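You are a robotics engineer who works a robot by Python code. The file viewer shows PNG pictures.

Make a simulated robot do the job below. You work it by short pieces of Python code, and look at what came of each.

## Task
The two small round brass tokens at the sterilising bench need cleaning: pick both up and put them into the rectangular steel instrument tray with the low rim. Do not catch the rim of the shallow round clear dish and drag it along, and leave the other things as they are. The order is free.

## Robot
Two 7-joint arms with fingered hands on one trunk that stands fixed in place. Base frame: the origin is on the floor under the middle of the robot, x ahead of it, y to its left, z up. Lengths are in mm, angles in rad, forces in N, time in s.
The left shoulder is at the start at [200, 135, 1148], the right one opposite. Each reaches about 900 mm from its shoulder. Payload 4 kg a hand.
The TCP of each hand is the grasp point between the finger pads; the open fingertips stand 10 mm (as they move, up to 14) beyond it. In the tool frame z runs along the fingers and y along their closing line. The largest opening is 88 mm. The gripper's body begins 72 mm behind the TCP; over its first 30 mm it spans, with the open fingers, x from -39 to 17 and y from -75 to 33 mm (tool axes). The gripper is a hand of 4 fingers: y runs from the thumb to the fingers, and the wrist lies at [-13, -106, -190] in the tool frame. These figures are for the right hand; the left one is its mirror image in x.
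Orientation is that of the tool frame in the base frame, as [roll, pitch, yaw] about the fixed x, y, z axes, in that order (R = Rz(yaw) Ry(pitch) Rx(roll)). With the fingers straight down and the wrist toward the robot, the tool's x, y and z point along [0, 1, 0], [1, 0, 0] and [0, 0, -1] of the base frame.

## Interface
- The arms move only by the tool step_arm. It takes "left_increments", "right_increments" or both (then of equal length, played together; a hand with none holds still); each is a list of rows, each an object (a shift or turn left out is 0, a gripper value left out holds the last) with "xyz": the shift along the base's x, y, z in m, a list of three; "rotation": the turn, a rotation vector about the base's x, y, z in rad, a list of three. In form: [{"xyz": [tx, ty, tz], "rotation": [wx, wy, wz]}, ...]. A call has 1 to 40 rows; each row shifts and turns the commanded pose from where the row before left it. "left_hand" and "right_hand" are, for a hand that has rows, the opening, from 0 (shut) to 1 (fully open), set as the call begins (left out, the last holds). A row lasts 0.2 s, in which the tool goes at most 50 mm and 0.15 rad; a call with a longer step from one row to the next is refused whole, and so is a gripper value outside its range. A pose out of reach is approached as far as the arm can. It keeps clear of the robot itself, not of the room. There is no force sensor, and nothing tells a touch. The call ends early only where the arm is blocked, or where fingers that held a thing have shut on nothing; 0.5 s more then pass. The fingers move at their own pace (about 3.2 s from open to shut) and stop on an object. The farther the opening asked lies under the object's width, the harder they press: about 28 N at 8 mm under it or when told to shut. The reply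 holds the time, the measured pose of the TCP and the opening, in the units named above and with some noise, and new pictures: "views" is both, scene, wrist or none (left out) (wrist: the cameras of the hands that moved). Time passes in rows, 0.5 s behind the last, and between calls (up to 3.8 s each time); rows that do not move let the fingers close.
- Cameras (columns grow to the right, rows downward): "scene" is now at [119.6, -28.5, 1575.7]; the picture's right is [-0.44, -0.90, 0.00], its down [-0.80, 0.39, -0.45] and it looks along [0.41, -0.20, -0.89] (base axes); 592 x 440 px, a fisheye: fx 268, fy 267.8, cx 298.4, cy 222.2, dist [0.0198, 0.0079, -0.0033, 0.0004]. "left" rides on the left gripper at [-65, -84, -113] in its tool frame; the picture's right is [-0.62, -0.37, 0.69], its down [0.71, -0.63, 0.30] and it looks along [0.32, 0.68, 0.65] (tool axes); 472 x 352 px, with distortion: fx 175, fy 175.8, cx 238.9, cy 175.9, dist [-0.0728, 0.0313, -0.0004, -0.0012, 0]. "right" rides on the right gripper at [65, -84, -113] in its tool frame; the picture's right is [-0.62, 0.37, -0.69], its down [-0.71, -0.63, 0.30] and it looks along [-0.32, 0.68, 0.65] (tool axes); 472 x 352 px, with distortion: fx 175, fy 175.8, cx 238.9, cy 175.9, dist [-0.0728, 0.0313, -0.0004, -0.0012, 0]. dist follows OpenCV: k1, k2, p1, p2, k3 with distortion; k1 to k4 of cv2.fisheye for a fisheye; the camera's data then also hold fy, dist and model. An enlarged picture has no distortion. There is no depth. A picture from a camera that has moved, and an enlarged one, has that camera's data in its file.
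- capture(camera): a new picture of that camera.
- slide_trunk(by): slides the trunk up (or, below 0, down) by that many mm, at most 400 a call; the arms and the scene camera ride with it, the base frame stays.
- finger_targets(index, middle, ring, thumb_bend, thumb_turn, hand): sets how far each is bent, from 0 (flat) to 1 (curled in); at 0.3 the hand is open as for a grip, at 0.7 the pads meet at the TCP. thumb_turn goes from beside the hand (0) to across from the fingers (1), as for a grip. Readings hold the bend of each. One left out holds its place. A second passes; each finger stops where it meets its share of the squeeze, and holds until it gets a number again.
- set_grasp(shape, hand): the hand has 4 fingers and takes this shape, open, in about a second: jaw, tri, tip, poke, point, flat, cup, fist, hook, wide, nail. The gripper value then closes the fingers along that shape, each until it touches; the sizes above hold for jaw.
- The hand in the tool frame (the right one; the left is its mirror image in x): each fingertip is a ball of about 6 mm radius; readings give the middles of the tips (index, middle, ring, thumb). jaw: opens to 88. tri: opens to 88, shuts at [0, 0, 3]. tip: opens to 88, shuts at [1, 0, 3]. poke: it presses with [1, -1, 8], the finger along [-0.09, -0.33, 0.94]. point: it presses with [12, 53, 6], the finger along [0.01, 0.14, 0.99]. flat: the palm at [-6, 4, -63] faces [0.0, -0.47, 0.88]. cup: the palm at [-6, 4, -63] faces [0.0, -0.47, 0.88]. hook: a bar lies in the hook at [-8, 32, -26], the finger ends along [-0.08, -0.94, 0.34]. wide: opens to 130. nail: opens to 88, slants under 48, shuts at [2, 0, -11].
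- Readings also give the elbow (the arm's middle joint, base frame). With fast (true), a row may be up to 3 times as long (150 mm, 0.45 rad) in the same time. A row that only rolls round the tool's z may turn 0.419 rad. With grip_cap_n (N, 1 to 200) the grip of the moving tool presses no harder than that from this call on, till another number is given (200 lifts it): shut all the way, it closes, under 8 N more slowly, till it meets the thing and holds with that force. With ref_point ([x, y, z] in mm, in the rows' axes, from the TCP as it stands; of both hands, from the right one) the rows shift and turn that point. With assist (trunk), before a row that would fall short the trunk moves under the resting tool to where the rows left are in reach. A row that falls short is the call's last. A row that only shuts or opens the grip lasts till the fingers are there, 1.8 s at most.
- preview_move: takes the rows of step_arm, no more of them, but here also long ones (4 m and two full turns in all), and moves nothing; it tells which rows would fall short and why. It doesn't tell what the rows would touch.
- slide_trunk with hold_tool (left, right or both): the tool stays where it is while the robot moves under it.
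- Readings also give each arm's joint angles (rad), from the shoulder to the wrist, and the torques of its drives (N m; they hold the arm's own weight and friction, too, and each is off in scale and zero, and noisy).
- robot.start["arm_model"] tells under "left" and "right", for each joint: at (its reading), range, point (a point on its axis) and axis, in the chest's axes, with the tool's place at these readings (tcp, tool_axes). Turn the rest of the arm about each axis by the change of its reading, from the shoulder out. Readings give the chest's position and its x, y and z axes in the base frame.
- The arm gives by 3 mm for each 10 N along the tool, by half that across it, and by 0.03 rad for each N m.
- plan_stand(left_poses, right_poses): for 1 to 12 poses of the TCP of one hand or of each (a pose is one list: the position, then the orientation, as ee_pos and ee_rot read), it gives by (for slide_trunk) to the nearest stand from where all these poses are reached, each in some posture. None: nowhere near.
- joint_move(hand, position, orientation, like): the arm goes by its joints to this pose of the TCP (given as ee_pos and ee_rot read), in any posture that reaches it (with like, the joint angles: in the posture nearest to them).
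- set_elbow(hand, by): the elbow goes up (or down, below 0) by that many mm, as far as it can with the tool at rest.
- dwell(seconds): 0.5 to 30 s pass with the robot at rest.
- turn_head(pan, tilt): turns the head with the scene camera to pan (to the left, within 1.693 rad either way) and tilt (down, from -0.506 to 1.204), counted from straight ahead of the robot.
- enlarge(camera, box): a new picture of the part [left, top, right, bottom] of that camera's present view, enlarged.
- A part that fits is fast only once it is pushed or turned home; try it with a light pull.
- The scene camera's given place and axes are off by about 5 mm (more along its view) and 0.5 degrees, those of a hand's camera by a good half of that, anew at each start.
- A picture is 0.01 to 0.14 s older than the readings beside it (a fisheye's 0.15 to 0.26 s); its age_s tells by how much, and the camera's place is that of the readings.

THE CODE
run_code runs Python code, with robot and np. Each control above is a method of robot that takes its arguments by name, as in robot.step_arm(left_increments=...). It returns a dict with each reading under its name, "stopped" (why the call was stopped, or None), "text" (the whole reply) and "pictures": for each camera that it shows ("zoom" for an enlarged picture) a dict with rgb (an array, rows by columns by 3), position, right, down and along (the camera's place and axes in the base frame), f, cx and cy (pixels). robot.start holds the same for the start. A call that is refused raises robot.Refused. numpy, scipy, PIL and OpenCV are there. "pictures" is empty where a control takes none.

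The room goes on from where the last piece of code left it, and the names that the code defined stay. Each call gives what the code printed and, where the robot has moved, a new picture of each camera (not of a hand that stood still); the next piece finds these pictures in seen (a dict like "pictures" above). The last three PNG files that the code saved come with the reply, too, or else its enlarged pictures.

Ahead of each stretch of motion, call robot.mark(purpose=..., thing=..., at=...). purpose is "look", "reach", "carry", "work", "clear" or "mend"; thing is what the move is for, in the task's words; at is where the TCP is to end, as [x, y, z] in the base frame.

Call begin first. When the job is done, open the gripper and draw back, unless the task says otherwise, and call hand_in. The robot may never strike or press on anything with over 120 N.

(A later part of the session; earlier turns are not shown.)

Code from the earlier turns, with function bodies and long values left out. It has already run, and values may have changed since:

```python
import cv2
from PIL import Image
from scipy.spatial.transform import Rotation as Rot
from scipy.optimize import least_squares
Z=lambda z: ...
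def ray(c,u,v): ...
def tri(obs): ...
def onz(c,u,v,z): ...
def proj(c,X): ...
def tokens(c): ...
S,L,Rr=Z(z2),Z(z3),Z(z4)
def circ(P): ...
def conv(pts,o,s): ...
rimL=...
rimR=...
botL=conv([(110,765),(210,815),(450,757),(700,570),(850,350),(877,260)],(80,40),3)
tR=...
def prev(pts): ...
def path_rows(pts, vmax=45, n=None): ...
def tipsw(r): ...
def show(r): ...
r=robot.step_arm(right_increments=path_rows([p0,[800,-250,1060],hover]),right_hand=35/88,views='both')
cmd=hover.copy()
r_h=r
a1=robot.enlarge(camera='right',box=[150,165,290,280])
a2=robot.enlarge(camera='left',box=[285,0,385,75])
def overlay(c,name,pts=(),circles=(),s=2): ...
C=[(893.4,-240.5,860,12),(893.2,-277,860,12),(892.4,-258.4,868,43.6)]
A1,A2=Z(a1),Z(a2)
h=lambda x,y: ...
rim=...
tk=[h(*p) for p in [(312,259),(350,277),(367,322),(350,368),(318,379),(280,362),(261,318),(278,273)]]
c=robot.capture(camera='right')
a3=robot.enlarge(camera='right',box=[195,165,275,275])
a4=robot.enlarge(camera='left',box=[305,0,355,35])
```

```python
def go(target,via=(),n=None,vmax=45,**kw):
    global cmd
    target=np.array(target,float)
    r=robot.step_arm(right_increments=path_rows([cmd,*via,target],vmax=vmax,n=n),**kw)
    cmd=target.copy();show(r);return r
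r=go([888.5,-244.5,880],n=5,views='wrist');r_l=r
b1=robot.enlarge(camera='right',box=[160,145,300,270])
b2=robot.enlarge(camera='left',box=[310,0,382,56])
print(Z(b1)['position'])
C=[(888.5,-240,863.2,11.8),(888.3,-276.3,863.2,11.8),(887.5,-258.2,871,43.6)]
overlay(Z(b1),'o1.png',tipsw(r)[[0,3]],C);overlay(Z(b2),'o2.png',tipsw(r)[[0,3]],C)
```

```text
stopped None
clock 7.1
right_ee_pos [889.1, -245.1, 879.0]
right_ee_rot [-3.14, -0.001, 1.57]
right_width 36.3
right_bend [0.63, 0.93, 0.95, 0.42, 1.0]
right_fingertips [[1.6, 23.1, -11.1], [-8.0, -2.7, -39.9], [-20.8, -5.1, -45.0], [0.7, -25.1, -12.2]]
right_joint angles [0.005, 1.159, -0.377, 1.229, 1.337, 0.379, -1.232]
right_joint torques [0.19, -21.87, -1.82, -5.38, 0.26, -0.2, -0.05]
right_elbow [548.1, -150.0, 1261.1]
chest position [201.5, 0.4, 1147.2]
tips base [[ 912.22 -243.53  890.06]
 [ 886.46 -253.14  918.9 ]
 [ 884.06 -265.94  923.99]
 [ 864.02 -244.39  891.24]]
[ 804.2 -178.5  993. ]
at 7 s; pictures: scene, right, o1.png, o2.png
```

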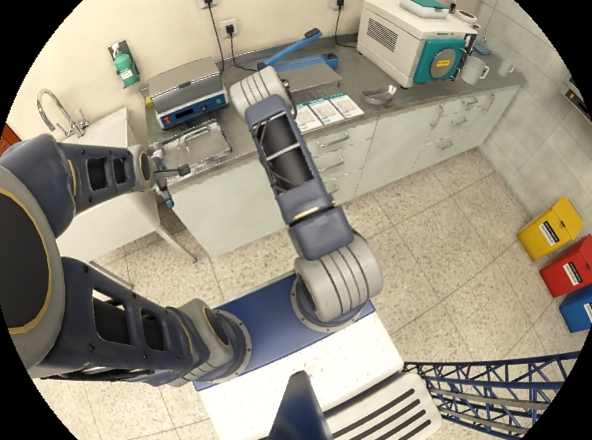

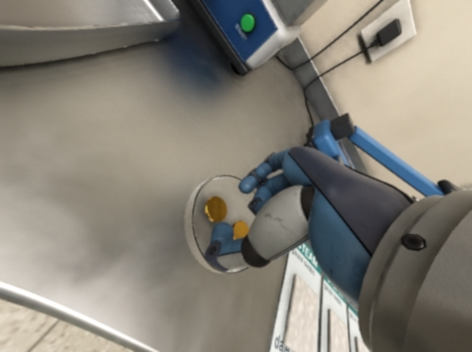

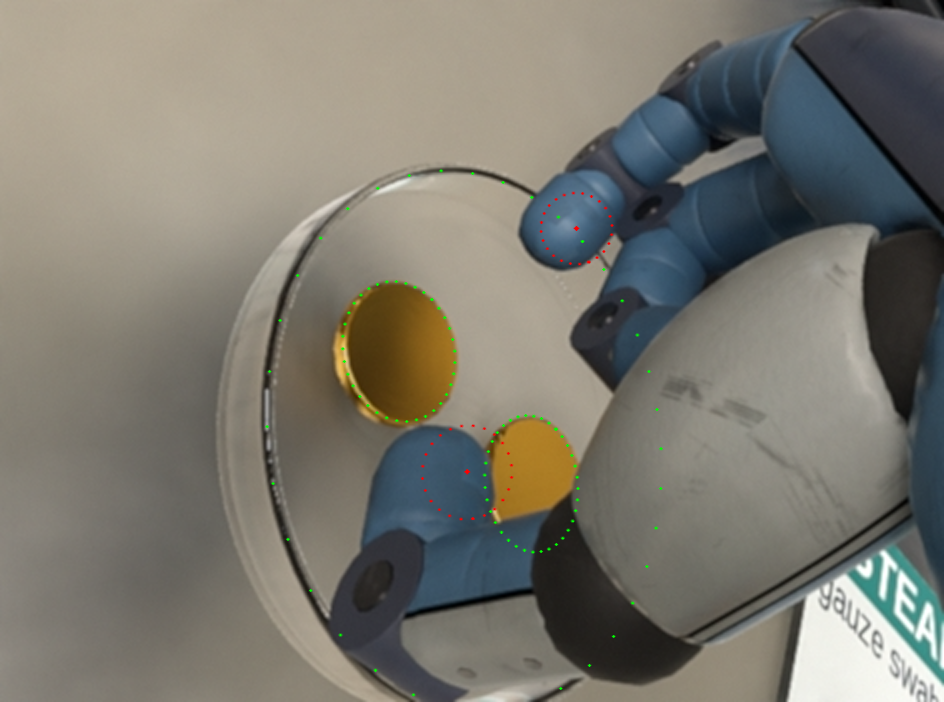

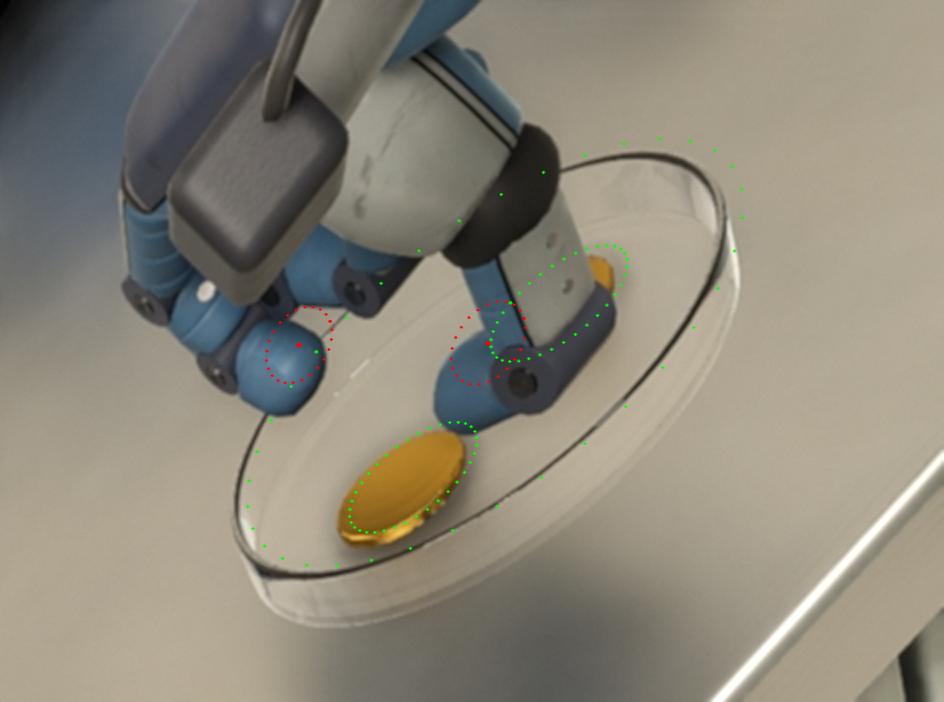

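```python
B1,B2=Z(b1),Z(b2)
def ony(c,u,v,y):
    p,d=ray(c,u,v);return p+d*(y-p[1])/d[1]
T=B1['position']-np.array([-84,65,113.])   # TCP in camera world (nominal mount)
print('T',T)
print('tok1',tri([(B1,*h(401,351)),(A1,*h(314,319)),(Rr,199,154)]), tri([(B1,*h(401,351)),(A1,*h(314,319))]))
for n,(u,v),(u2,v2),xs in [('idx tip',(566,225),(281,367),(1.6,)),('idx dip',(594,147),(219,376),(7,9,11)),('idx pip',(690,68),(146,305),(10,13,16)),('th tip',(437,478),(478,385),(0.7,)),('th pin',(372,586),(522,382),(7,9,11))]:
    for x in xs: print(n,x,ony(B1,*h(u,v),T[1]+x)-T,ony(B2,*h(u2,v2),T[1]+x)-T)
b3=robot.enlarge(camera='right',box=[230,140,300,200])
b4=robot.enlarge(camera='right',box=[195,212,275,277])
b5=robot.enlarge(camera='left',box=[316,12,362,46])
for i,b in enumerate((b3,b4,b5)): overlay(Z(b),f'o{i+3}.png',tipsw(r)[[0,3]]+T-np.array(r['right_ee_pos']))
```

```text
T [ 888.2 -243.5  880. ]
tok1 (array([ 888.48, -240.48,  862.94]), [0.2, 0.2, 0.4]) (array([ 887.92, -239.97,  863.74]), [0.1, 0.1])
idx tip 1.6 [23.32  1.6   9.43] [28.83  1.6   6.42]
idx dip 7 [35.51  7.   14.86] [39.41  7.    9.91]
idx dip 9 [31.39  9.   18.24] [36.04  9.   12.37]
idx dip 11 [27.27 11.   21.63] [32.66 11.   14.82]
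idx pip 10 [42.08 10.   35.28] [47.57 10.   30.3 ]
idx pip 13 [35.2  13.   39.52] [42.37 13.   33.8 ]
idx pip 16 [28.32 16.   43.76] [37.16 16.   37.31]
th tip 0.7 [-26.02   0.7    7.85] [-20.94   0.7    3.54]
th pin 7 [-45.83   7.    16.21] [-40.62   7.    12.45]
th pin 9 [-47.15   9.    19.55] [-43.41   9.    14.89]
th pin 11 [-48.46  11.    22.89] [-46.2   11.    17.33]
at 7 s; pictures: o3.png, o4.png, o5.png
```

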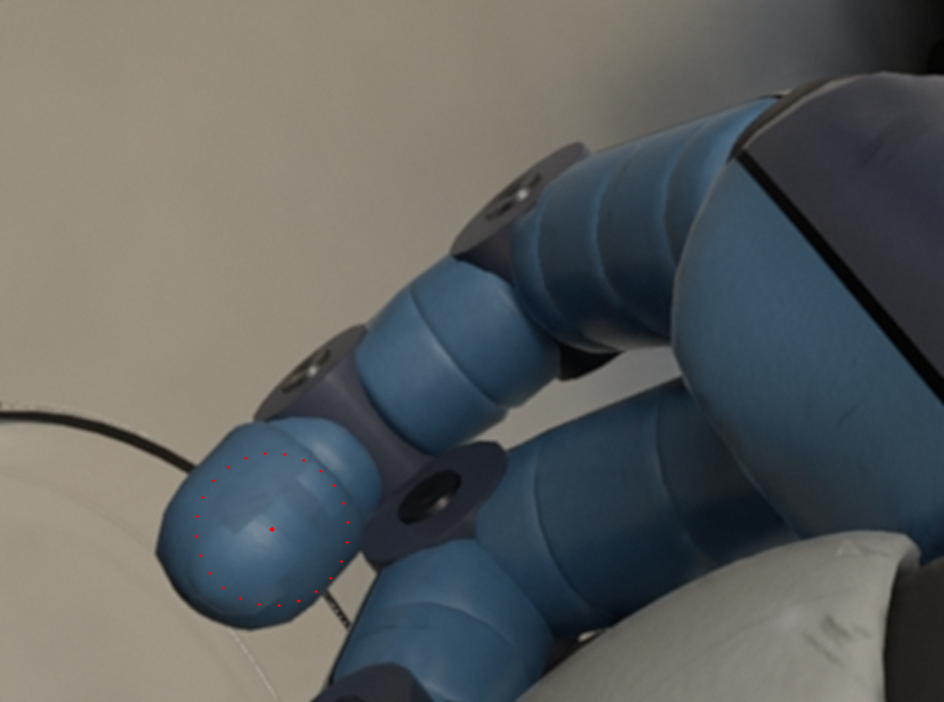

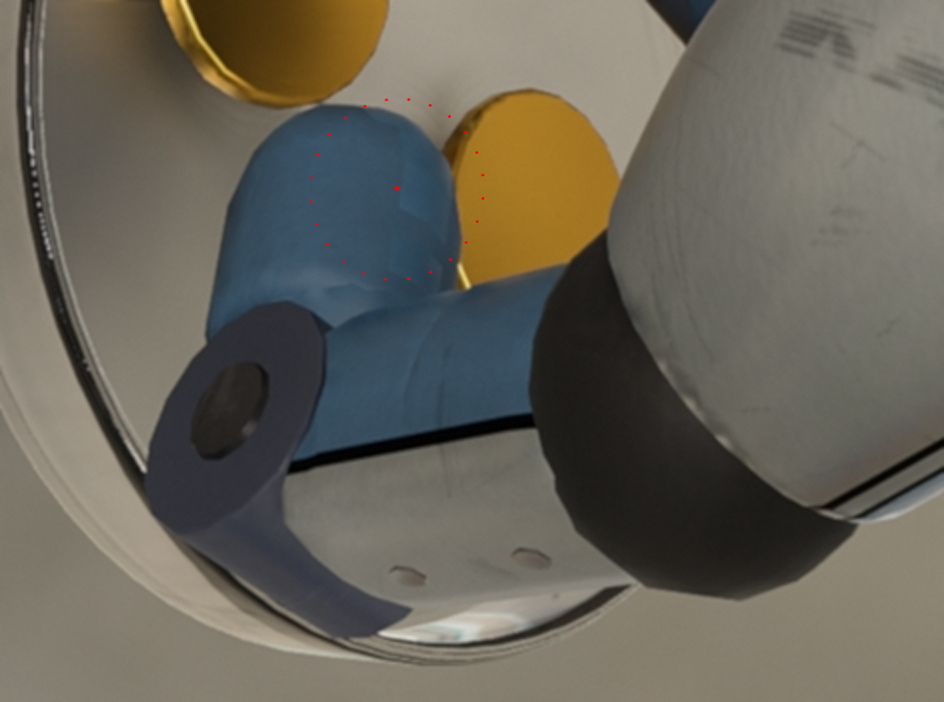

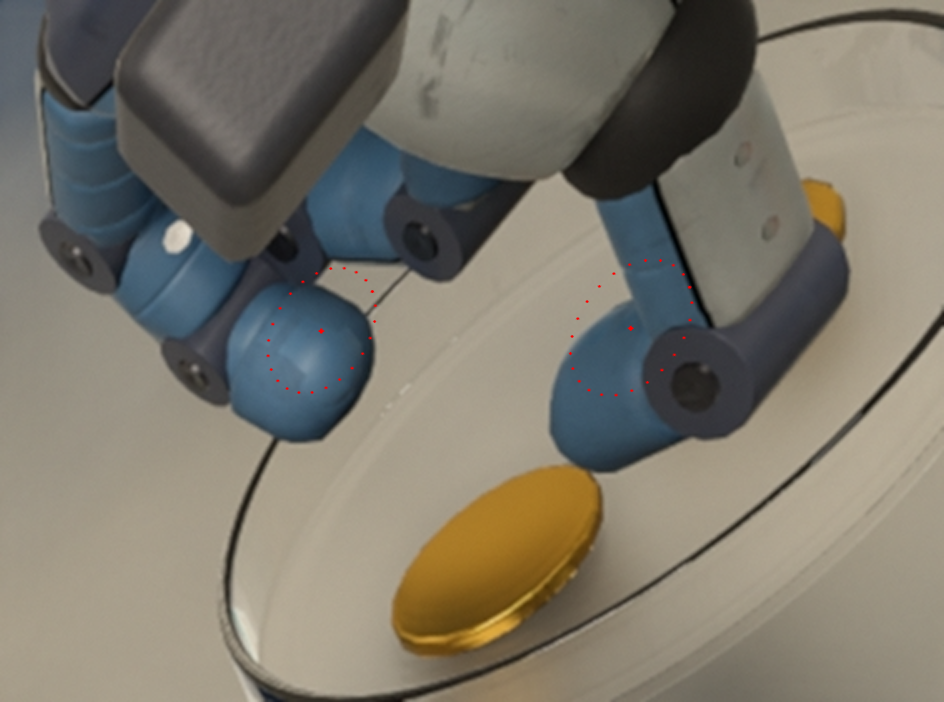

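```python
b6=robot.enlarge(camera='right',box=[180,184,246,233])
b7=robot.enlarge(camera='right',box=[175,215,250,280])
b8=robot.enlarge(camera='left',box=[330,32,352,49])
for i,b in enumerate((b6,b7,b8)): overlay(Z(b),f'o{i+6}.png');print(Z(b)['f'])
```

```text
1234.8
907.5
2659.8
at 7 s; pictures: o6.png, o7.png, o8.png
```

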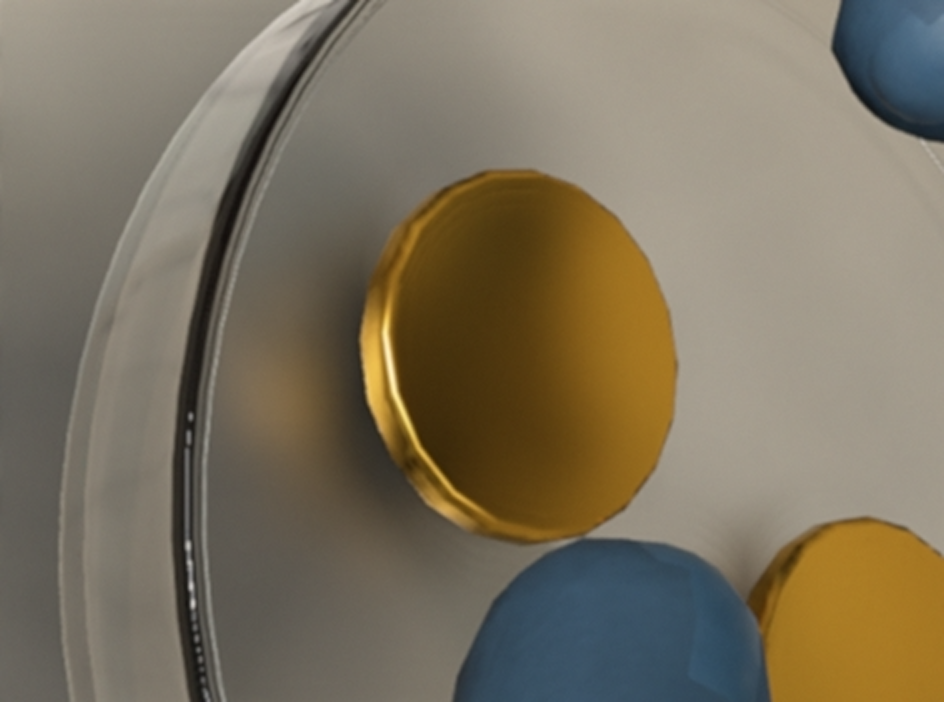

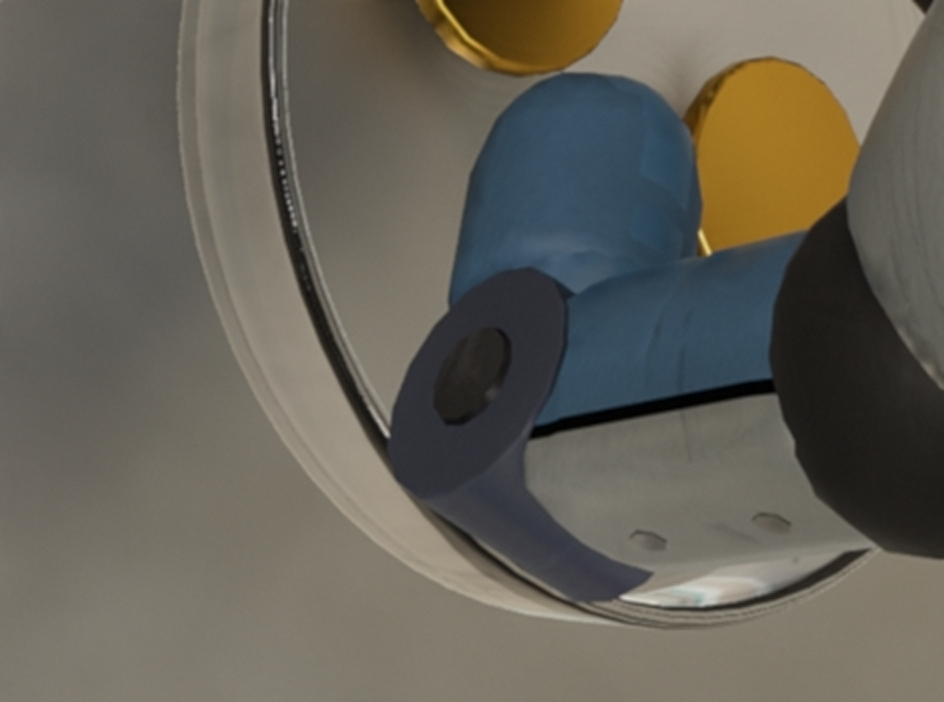

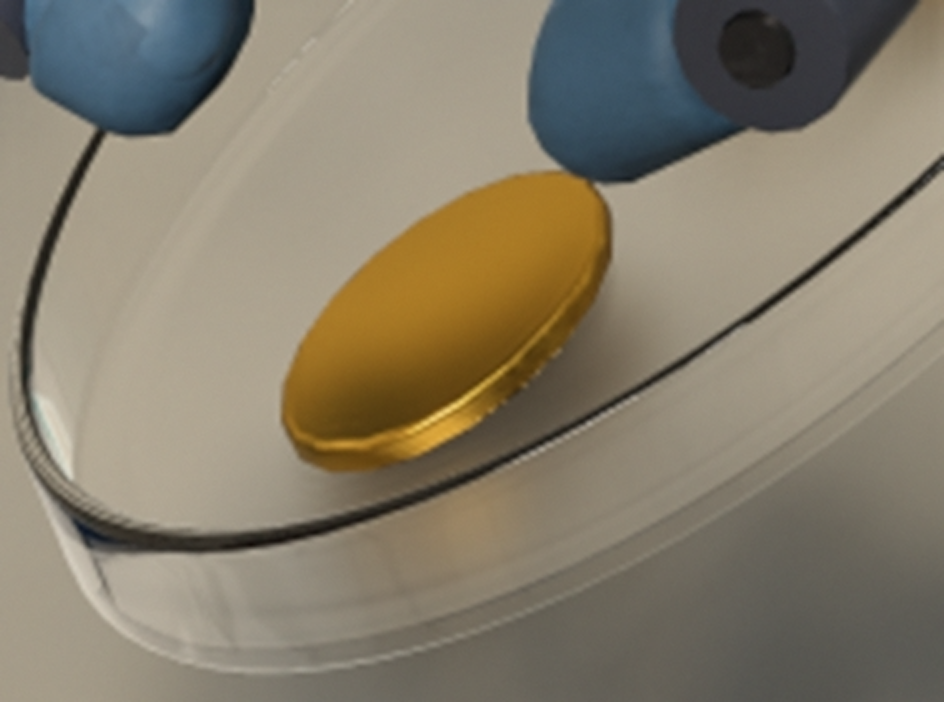

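```python
B6,B7,B8=Z(b6),Z(b7),Z(b8)
def fit(obs,x0,fix=None):
    def res(p):
        q=p if fix is None else [fix[0],fix[1],p[0],fix[2]]
        return np.concatenate([[np.linalg.norm(onz(c,u,v,q[2])[:2]-q[:2])-q[3] for u,v in pts] for c,pts in obs])
    s=least_squares(res,x0);return s.x,np.std(s.fun).round(2)
H=lambda l:[h(*p) for p in l]
tk6=H([(510,171),(600,206),(655,285),(677,370),(660,465),(600,518),(530,530),(450,490),(400,410),(388,330),(410,240),(450,195)])
print('token',fit([(B6,tk6),(A1,tk),(Rr,tR[0])],[888,-240,863,12]),fit([(B6,tk6),(A1,tk)],[888,-240,863,12]))
cB=circ(np.array([onz(B6,u,v,863) for u,v in tk6]));print(cB)
print('token bottom',fit([(B6,H([(361,340),(368,400),(400,470),(450,520),(375,260)]))],[860],fix=[cB[0],cB[1],cB[2]+.1]))
tk8=H([(550,171),(600,195),(605,245),(540,340),(440,415),(340,445),(285,410),(300,345),(370,260),(460,198)])
c8=circ(np.array([onz(B8,u,v,860) for u,v in tk8]));print(c8)
print('token bottom L',fit([(B8,H([(350,472),(420,455),(500,408),(570,337)]))],[857],fix=[c8[0],c8[1],c8[2]+.1]))
rimB=H([(440,168),(520,188),(380,183),(320,228),(285,290),(267,380),(272,480),(295,560),(325,612),(604,262),(565,685)])
rf=fit([(B1,rimB),(A1,rim),(Rr,rimR)],[888,-258,871,44]);print('rim',rf)
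cr=circ(np.array([onz(B1,u,v,rf[0][2]) for u,v in rimB]));print(cr)
for rr in (cr[2],cr[2]+.7): print('dish base',fit([(B1,H([(218,420),(224,340),(250,275),(226,510),(255,590),(300,655)]))],[857],fix=[cr[0],cr[1],rr]))
cl=circ(np.array([onz(L,u,v,868) for u,v in rimL]))
for rr in (cl[2],cl[2]+.7): print('dish base L',fit([(L,botL)],[857],fix=[cl[0],cl[1],rr]))
```

```text
token (array([ 888.35, -240.46,  863.58,   11.72]), np.float64(0.23)) (array([ 888.13, -240.3 ,  864.  ,   11.68]), np.float64(0.25))
[ 888.73 -240.82   11.87    0.17]
token bottom (array([860.11]), np.float64(0.09))
[ 893.41 -240.69   11.81    0.18]
token bottom L (array([857.61]), np.float64(0.11))
rim (array([ 887.59, -258.2 ,  871.08,   43.71]), np.float64(0.59))
[ 887.92 -258.07   43.99    0.29]
dish base (array([856.38]), np.float64(0.55))
dish base (array([857.94]), np.float64(0.45))
dish base L (array([853.19]), np.float64(0.47))
dish base L (array([853.92]), np.float64(0.53))
at 7 s; pictures: none, as the robot has not moved
```

```python
robot.mark(purpose='reach',thing='first brass token',at=[889,-242.5,870])
r=go([889,-243,900],n=2)
r=robot.set_grasp(shape='tip',hand='right');show(r)
r=go([889,-242.5,893],n=8,right_hand=33/88,views='wrist');r_t=r
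d1=robot.enlarge(camera='right',box=[160,145,300,270])
d2=robot.enlarge(camera='left',box=[310,0,382,56])
T=Z(d1)['position']-np.array([-84,65,113.]);print(T)
C=[(888.5,-240.5,863.3,11.8),(888.3,-276.8,863.3,11.8),(887.7,-258.2,871,43.8)]
tw=tipsw(r)[[0,3]]+T-np.array(r['right_ee_pos'])
overlay(Z(d1),'o1.png',tw,C);overlay(Z(d2),'o2.png',tw,C)
```

```text
stopped None
clock 7.9
right_ee_pos [888.8, -242.8, 901.6]
right_ee_rot [-3.14, -0.001, 1.57]
right_width 36.3
right_bend [0.63, 0.93, 0.95, 0.42, 1.0]
right_fingertips [[1.6, 23.1, -11.1], [-8.0, -2.7, -39.9], [-20.8, -5.1, -45.0], [0.7, -25.1, -12.2]]
right_joint angles [-0.016, 1.121, -0.405, 1.246, 1.299, 0.403, -1.182]
right_joint torques [-0.17, -21.07, -2.15, -5.88, 0.12, -0.07, 0.0]
right_elbow [541.5, -142.3, 1274.2]
chest position [201.4, 0.4, 1147.2]
tips base [[ 911.92 -241.23  912.66]
 [ 886.16 -250.84  941.5 ]
 [ 883.76 -263.64  946.59]
 [ 863.72 -242.09  913.84]]
stopped None
clock 8.8
right_ee_pos [888.8, -242.7, 901.2]
right_ee_rot [-3.14, -0.001, 1.57]
right_width 82.5
right_bend [0.31, 0.93, 0.95, 0.35, 1.0]
right_fingertips [[-0.5, 48.8, 2.2], [-8.0, -2.7, -39.9], [-20.8, -5.1, -45.0], [1.3, -49.4, 1.7]]
right_joint angles [-0.016, 1.121, -0.405, 1.244, 1.299, 0.403, -1.182]
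right_joint torques [0.08, -21.27, -2.14, -5.84, 0.16, -0.15, -0.03]
right_elbow [541.1, -143.0, 1275.1]
chest position [201.5, 0.4, 1147.2]
tips base [[ 937.6  -243.24  898.92]
 [ 886.16 -250.74  941.1 ]
 [ 883.76 -263.54  946.19]
 [ 839.4  -241.36  899.58]]
stopped None
clock 11.7
right_ee_pos [887.7, -242.8, 894.9]
right_ee_rot [-3.14, -0.001, 1.57]
right_width 32.3
right_bend [0.55, 0.93, 0.95, 0.55, 1.0]
right_fingertips [[0.4, 21.8, 4.0], [-8.0, -2.7, -39.9], [-21.7, -6.2, -46.5], [0.0, -23.9, 3.2]]
right_joint angles [-0.005, 1.129, -0.386, 1.248, 1.312, 0.387, -1.206]
right_joint torques [-0.38, -20.96, -2.25, -6.12, 0.12, -0.15, 0.0]
right_elbow [541.5, -148.6, 1270.9]
chest position [201.5, 0.4, 1147.2]
tips base [[ 909.49 -242.41  890.87]
 [ 885.06 -250.84  934.8 ]
 [ 881.56 -264.54  941.39]
 [ 863.79 -242.78  891.74]]
[ 885.5 -242.4  893. ]
at 12 s; pictures: scene, right, o1.png, o2.png
```

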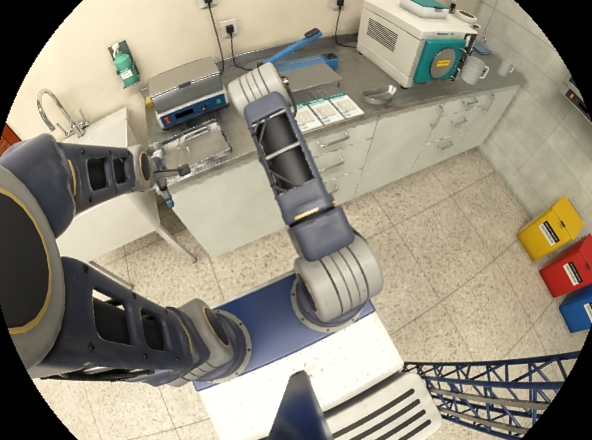

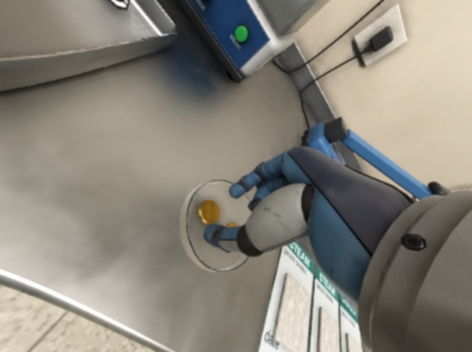

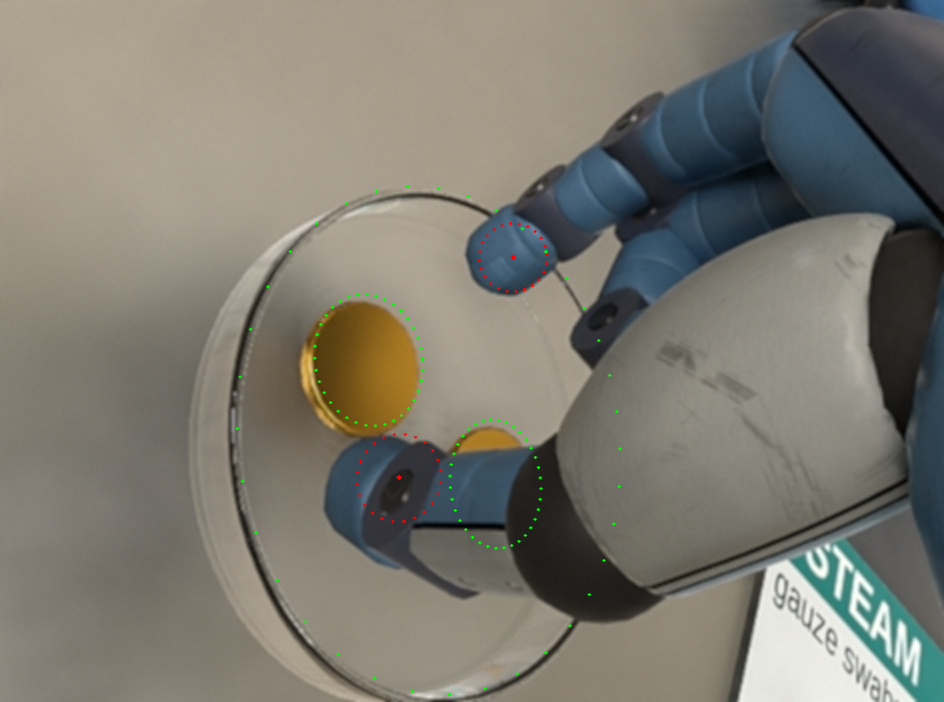

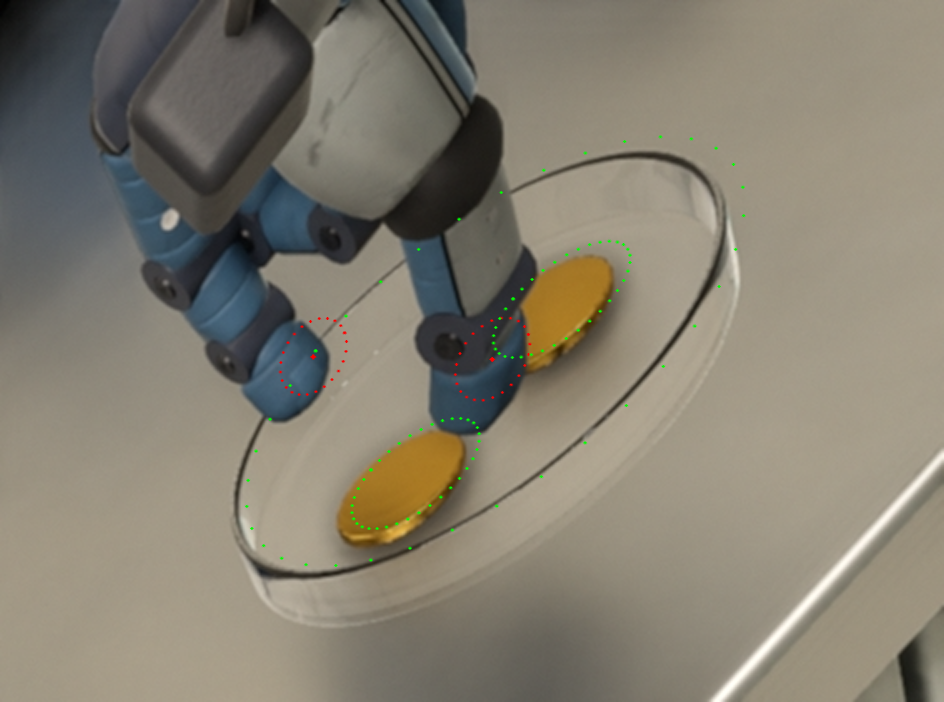

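```python
D1,D2=Z(d1),Z(d2)
st=robot.start
def tipsh(r,hd):
    R=Rot.from_euler('xyz',r[hd+'_ee_rot']).as_matrix()
    return np.array(r[hd+'_ee_pos'])+np.array(r[hd+'_fingertips'])@R.T
cr_=st['pictures']['right'];cl_=st['pictures']['left']
Tr=cr_['position']-np.array([-84,65,113.]);Tl=cl_['position']-np.array([-84,-65,113.])
overlay(cr_,'s1.png',tipsh(st,'right')+Tr-np.array(st['right_ee_pos']),s=6)
overlay(cl_,'s2.png',tipsh(st,'left')+Tl-np.array(st['left_ee_pos']),s=6)
i1=Image.open('s1.png').crop((170*6,135*6,320*6,290*6));i2=Image.open('s2.png').crop((int((477.8+1-320)*6),135*6,int((477.8+1-170)*6),290*6)).transpose(Image.FLIP_LEFT_RIGHT)
i1.save('s1.png');i2.save('s2.png')
d3=robot.enlarge(camera='right',box=[180,175,275,255])
overlay(Z(d3),'s3.png',tw,C)
```

```text
at 12 s; pictures: s1.png, s2.png, s3.png
```

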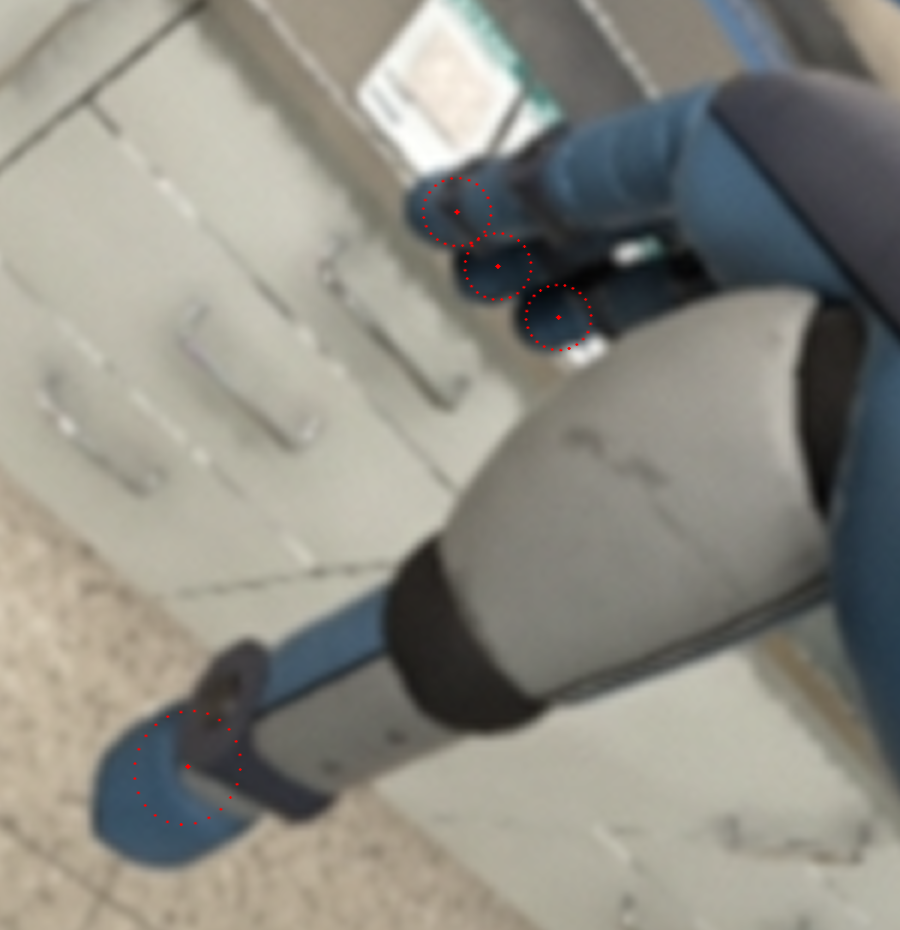

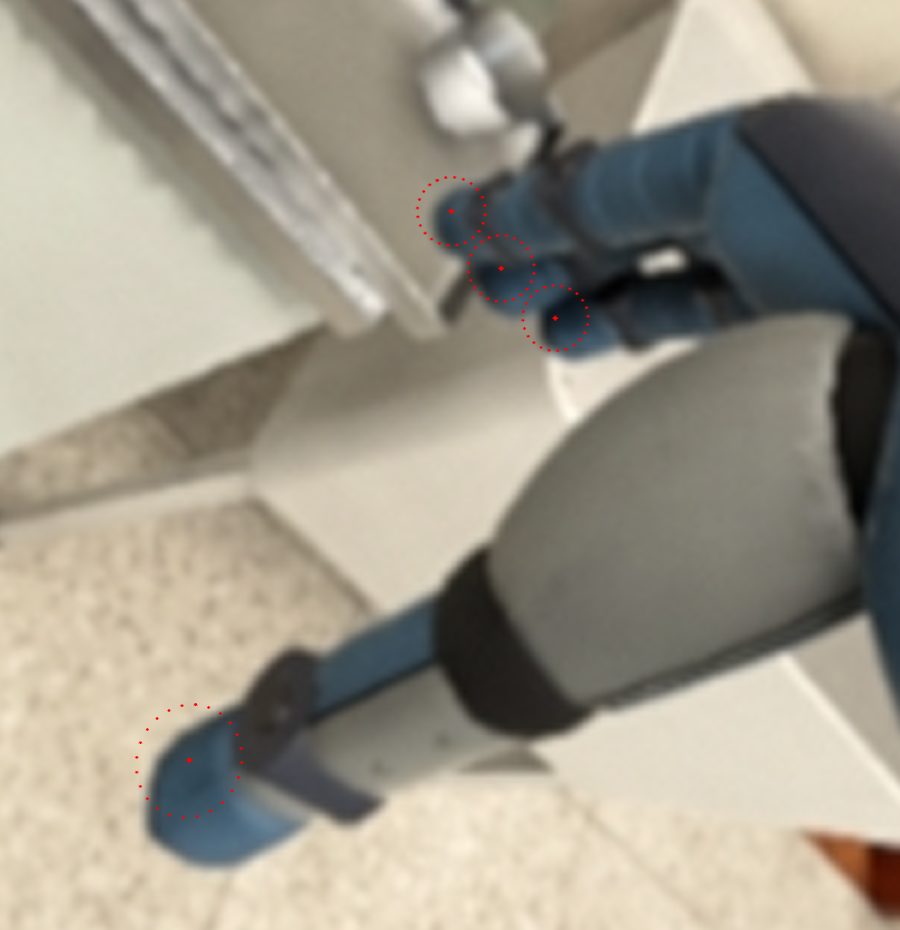

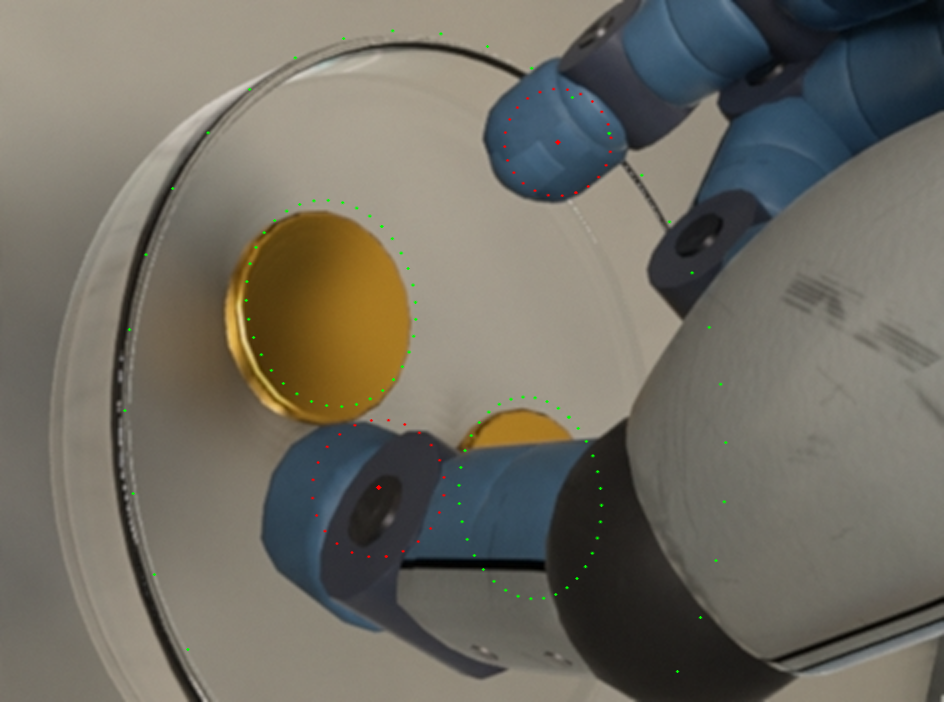

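```python
def tokfit(c,pts,rad=11.8):
    s=least_squares(lambda q:[np.linalg.norm(onz(c,u,v,q[2])[:2]-q[:2])-rad for u,v in pts],[888,-240,863]);return s.x
D3=Z(d3)
X=tokfit(D3,H([(315,211),(370,235),(402,280),(411,325),(400,375),(365,408),(330,414),(285,395),(252,350),(244,300),(257,248),(283,220)]))
print(X,X-T,X-T+np.array(r['right_ee_pos']))
r=go([891.5,-243.5,877],n=4,views='wrist');r_a=r
def look(box=[180,175,275,255],lbox=[316,8,372,54]):
    e1=robot.enlarge(camera='right',box=box);e2=robot.enlarge(camera='left',box=lbox)
    overlay(Z(e1),'o1.png');overlay(Z(e2),'o2.png');print('T',Z(e1)['position']-np.array([-84,65,113.]))
    return Z(e1),Z(e2)
E1,E2=look()
```

```text
[ 889.06 -242.2   860.13] [  3.56   0.2  -32.87] [ 891.26 -242.6   862.03]
stopped None
clock 12.8
right_ee_pos [890.2, -244.1, 877.1]
right_ee_rot [-3.14, -0.001, 1.57]
right_width 32.3
right_bend [0.55, 0.93, 0.95, 0.55, 1.0]
right_fingertips [[0.4, 21.8, 4.0], [-8.0, -2.7, -39.9], [-21.7, -6.2, -46.5], [0.0, -23.9, 3.2]]
right_joint angles [0.009, 1.168, -0.368, 1.216, 1.321, 0.374, -1.218]
right_joint torques [0.38, -21.57, -1.82, -5.65, 0.27, -0.22, -0.08]
right_elbow [541.8, -149.3, 1257.8]
chest position [201.5, 0.4, 1147.2]
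tips base [[ 911.99 -243.71  873.07]
 [ 887.56 -252.14  917.  ]
 [ 884.06 -265.84  923.59]
 [ 866.29 -244.08  873.94]]
T [ 889.9 -244.4  876.8]
at 13 s; pictures: scene, right, o1.png, o2.png
```

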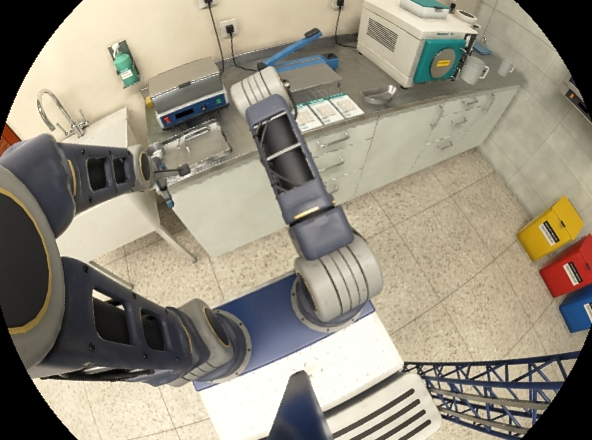

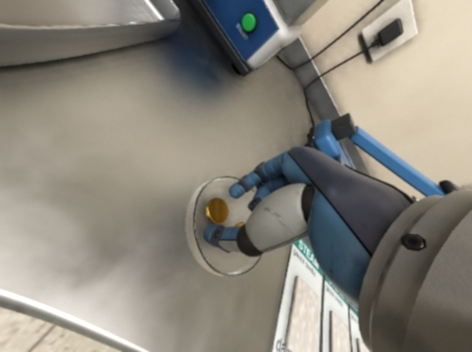

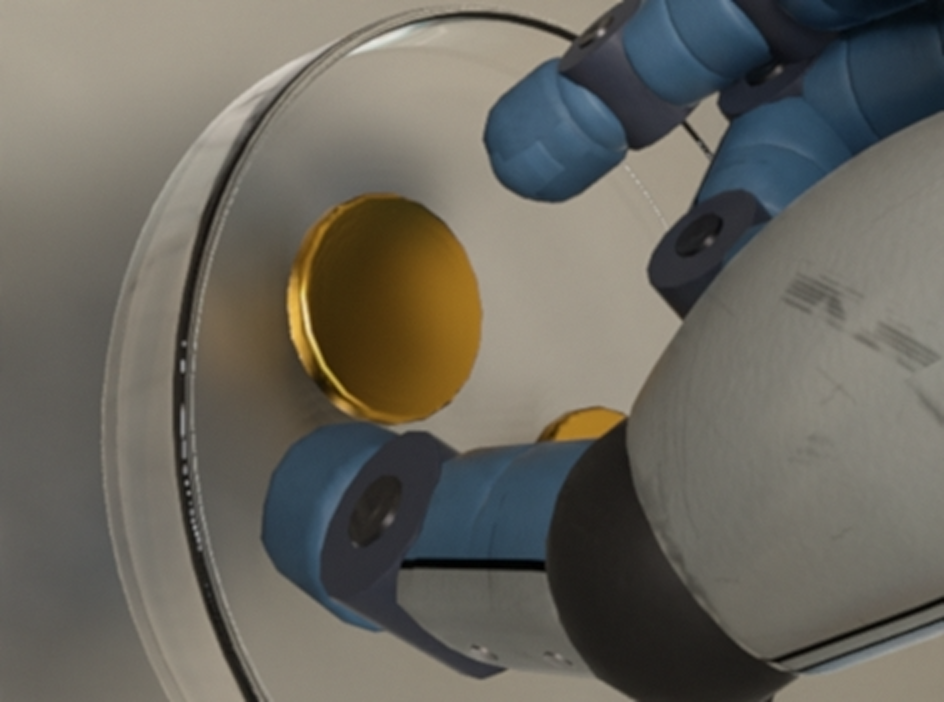

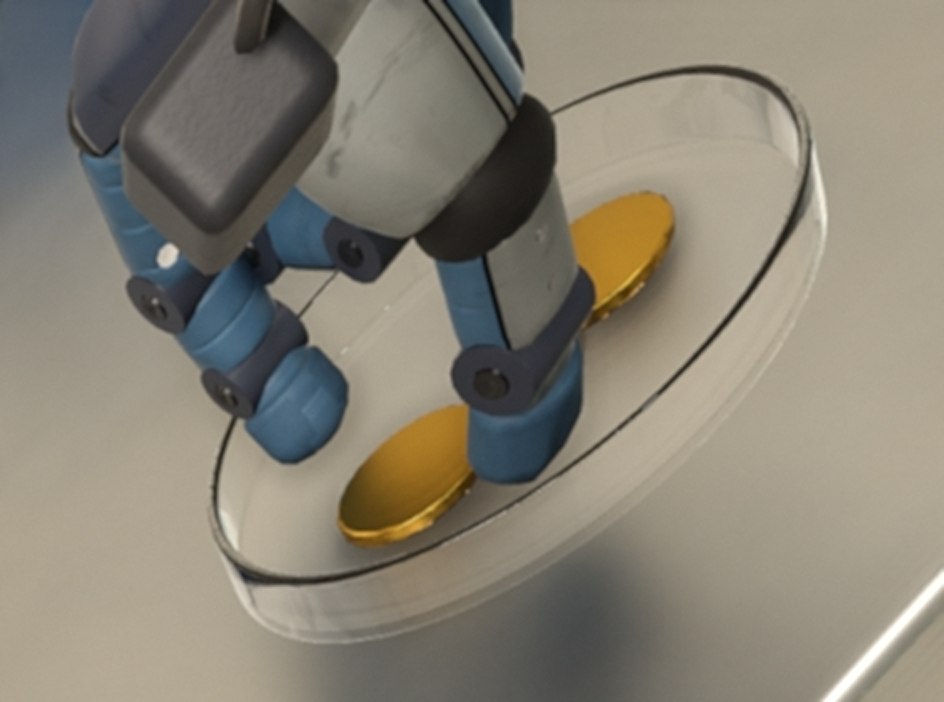

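```python
tkE1=H([(378,193),(430,210),(468,255),(482,315),(470,370),(438,405),(395,412),(345,388),(312,335),(304,285),(318,232),(345,204)])
tkE2=H([(455,405),(420,416),(385,442),(355,477),(340,510),(352,531),(385,528),(425,507),(462,472)])
def shifted(c,pts,X0,rad=11.8):
    X=tokfit(c,pts,rad)
    # keep the depth of X0, use only the direction
    d=X-c['position'];d/=np.linalg.norm(d)
    Xp=c['position']+d*((X0-c['position'])@d)
    c2=dict(c);c2['position']=c['position']+(X0-Xp);return c2,X
X0=np.array([888.8,-241.3,862.])
E1s,Xa=shifted(E1,tkE1,X0);E2s,Xb=shifted(E2,tkE2,X0);print(Xa,Xb,E1s['position']-E1['position'],E2s['position']-E2['position'])
Ts=E1s['position']-np.array([-84,65,113.]);print('T-token',Ts-X0)
for n,a,b in [('th pin',(372,511),(491,384)),('ring pin',(699,235),(351,254)),('idx dip',(597,33),(227,395)),('idx pad',(535,160),(305,411)),('screw1',(484,653),(553,283)),('screw2',(558,658),(541,235)),('idx apex',(484,140),(288,463))]:
    X,e=tri([(E1s,*h(*a)),(E2s,*h(*b))]);print(n,X-X0,e)
def sph(obs,x0):
    def res(q):
        o=[]
        for c,pts in obs:
            for u,v in pts:
                p,d=ray(c,u,v);o.append(np.linalg.norm(np.cross(q[:3]-p,d))-q[3])
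        return o
    s=least_squares(res,x0);return s.x[:3]-X0,s.x[3],np.std(s.fun)
print('idx',sph([(E1s,H([(497,102),(484,140),(495,177),(520,195),(550,202),(580,193)])),(E2s,H([(252,436),(272,457),(290,464),(315,453),(338,428)]))],[910,-243,872,6]))
print('th',sph([(E1s,H([(340,423),(300,440),(272,478),(262,525),(275,562),(300,587)])),(E2s,H([(469,440),(474,468),(495,482),(530,481),(555,453)]))],[866,-243,872,7]))
```

```text
[ 889.15 -242.52  861.72] [ 918.26 -256.33  839.49] [ 0.08  0.89 -0.39] [-2.29 -2.6  -0.71]
T-token [ 1.18 -2.21 14.41]
th pin [-32.47   5.8   26.3 ] [0.2, 0.2]
ring pin [ 5.87 -6.45 35.01] [0.3, 0.3]
idx dip [32.45  3.46 16.76] [0.2, 0.2]
idx pad [17.19  0.94 12.37] [0.7, 0.7]
screw1 [-39.8   -2.1   36.23] [0.5, 0.5]
screw2 [-40.7   -1.69  44.95] [0.5, 0.5]
idx apex [19.94  4.38  5.48] [1.1, 1.1]
idx (array([24.82, -2.37,  7.65]), np.float64(7.425273211832774), np.float64(0.18864034965122822))
th (array([-25.64,  -1.36,   9.5 ]), np.float64(7.504267477005111), np.float64(0.26539982006797463))
at 13 s; pictures: none, as the robot has not moved
```

```python
r=go([891.7,-242,870.5],n=3,views='wrist');r_b=r
F1,F2=look()
```

```text
stopped None
clock 13.6
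right_ee_pos [891.7, -241.5, 874.6]
right_ee_rot [3.138, -0.001, 1.572]
right_width 33.2
right_bend [0.55, 0.93, 0.95, 0.55, 1.0]
right_fingertips [[0.0, 21.0, 2.9], [-8.0, -2.7, -39.9], [-21.7, -6.2, -46.5], [0.0, -23.9, 3.2]]
right_joint angles [0.012, 1.173, -0.356, 1.213, 1.33, 0.363, -1.23]
right_joint torques [0.09, -17.75, -1.77, -4.21, -0.13, 0.02, -0.02]
right_elbow [547.6, -150.6, 1257.0]
chest position [201.2, 0.4, 1147.4]
tips base [[ 912.71 -241.47  871.78]
 [ 888.87 -249.54  914.48]
 [ 885.36 -263.25  921.06]
 [ 867.81 -241.53  871.31]]
T [ 890.7 -241.9  873.4]
at 14 s; pictures: scene, right, o1.png, o2.png
```

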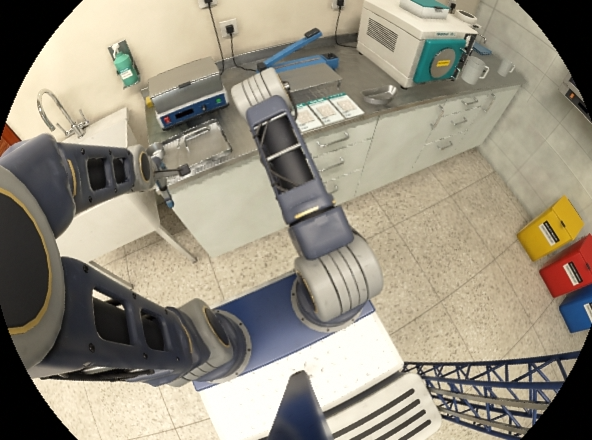

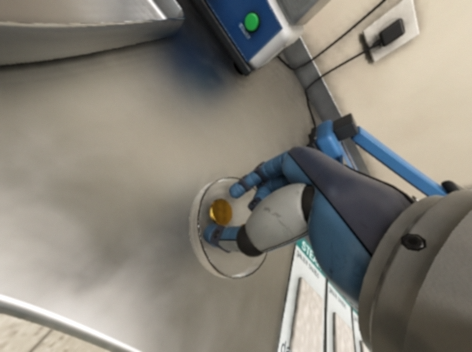

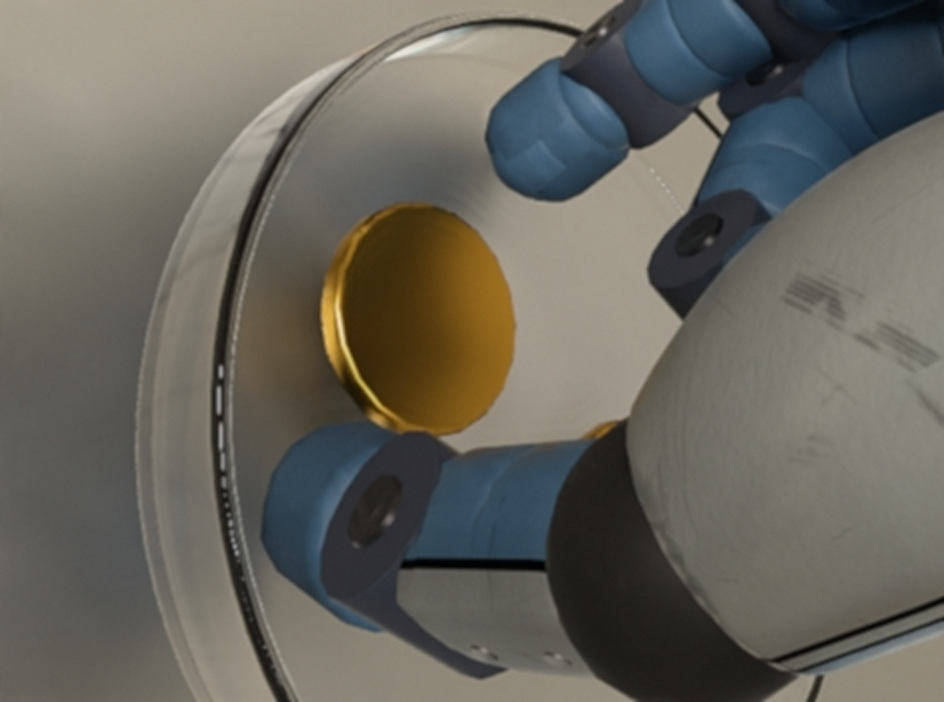

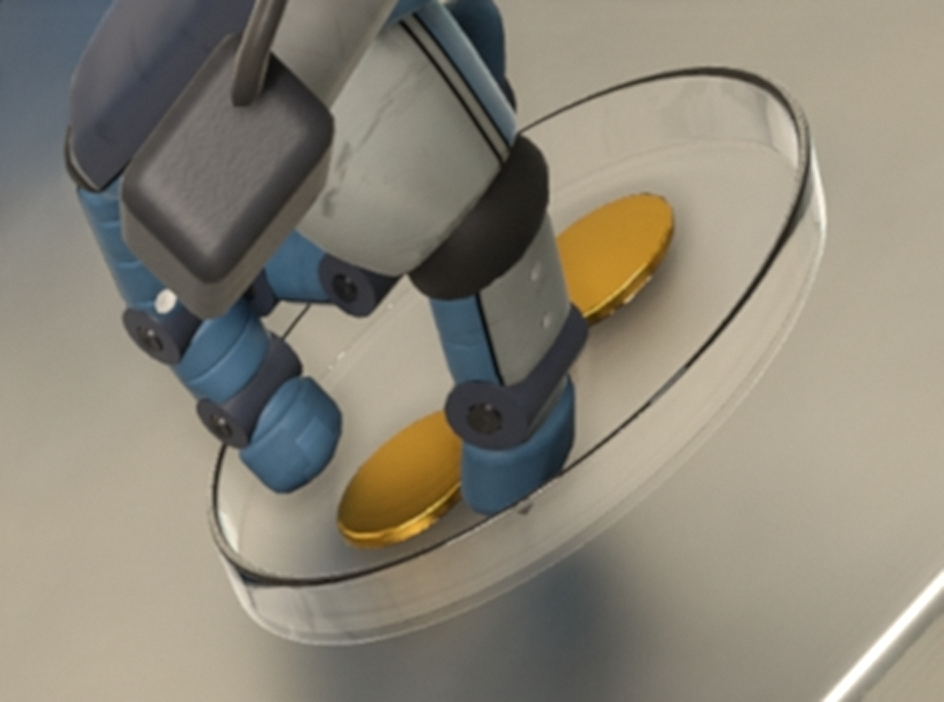

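```python
tkF1=H([(413,203),(463,220),(500,265),(515,325),(503,380),(472,418),(428,424),(380,402),(346,348),(338,297),(352,244),(380,214)])
tkF2=H([(440,411),(420,418),(385,444),(355,478),(339,511),(352,533),(385,530),(425,508),(455,482)])
F1s,Xa=shifted(F1,tkF1,X0);F2s,Xb=shifted(F2,tkF2,X0);print(Xa,Xb)
for n,a,b in [('th pin',(372,511),(484,419)),('ring pin',(699,235),(345,288)),('idx dip',(598,33),(222,424))]:
    X,e=tri([(F1s,*h(*a)),(F2s,*h(*b))]);print(n,X-X0,e)
print('idx',sph([(F1s,H([(499,102),(486,140),(497,177),(522,195),(552,201),(582,192)])),(F2s,H([(246,465),(267,486),(285,493),(310,482),(333,457)]))],[910,-243,872,6]))
print('th',sph([(F1s,H([(340,423),(300,440),(272,478),(262,525),(275,562),(300,587)])),(F2s,H([(462,475),(467,503),(488,516),(523,515),(548,488)]))],[866,-243,872,7]))
rF1=H([(490,20),(560,29),(400,42),(320,105),(265,200),(230,310),(218,420),(230,540),(268,670),(710,118),(818,688)])
rF2=H([(710,70),(620,88),(540,120),(295,322),(218,455),(212,505),(235,560),(300,582),(400,559),(500,511),(620,425),(720,325),(790,220),(808,150),(780,90)])
rf=fit([(F1s,rF1),(F2s,rF2)],[888,-258,871,44]);print('rim',rf[0]-np.r_[X0,0],rf[1])
for px in [(218,455),(222,445),(235,415),(260,372)]: print(px,onz(F2s,*h(*px),rf[0][2])-X0)
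g=robot.enlarge(camera='left',box=[322,26,342,44]);overlay(Z(g),'o3.png')
```

```text
[ 890.29 -242.17  862.06] [ 919.69 -257.1   838.23]
th pin [-32.15   7.94  22.59] [0.2, 0.2]
ring pin [ 6.11 -4.2  31.56] [0.3, 0.3]
idx dip [31.78  6.21 14.36] [0.3, 0.3]
idx (array([25.6 , -0.37,  3.89]), np.float64(7.353682610220045), np.float64(0.21770723140706078))
th (array([-24.96,   0.55,   5.32]), np.float64(7.5649500105021685), np.float64(0.2449034707732846))
rim [ -1.83 -17.05   8.7   43.37] 0.57
(218, 455) [34.02  7.11  8.7 ]
(222, 445) [34.96  5.33  8.7 ]
(235, 415) [37.53 -0.04  8.7 ]
(260, 372) [39.74 -7.82  8.7 ]
at 14 s; pictures: o3.png
```

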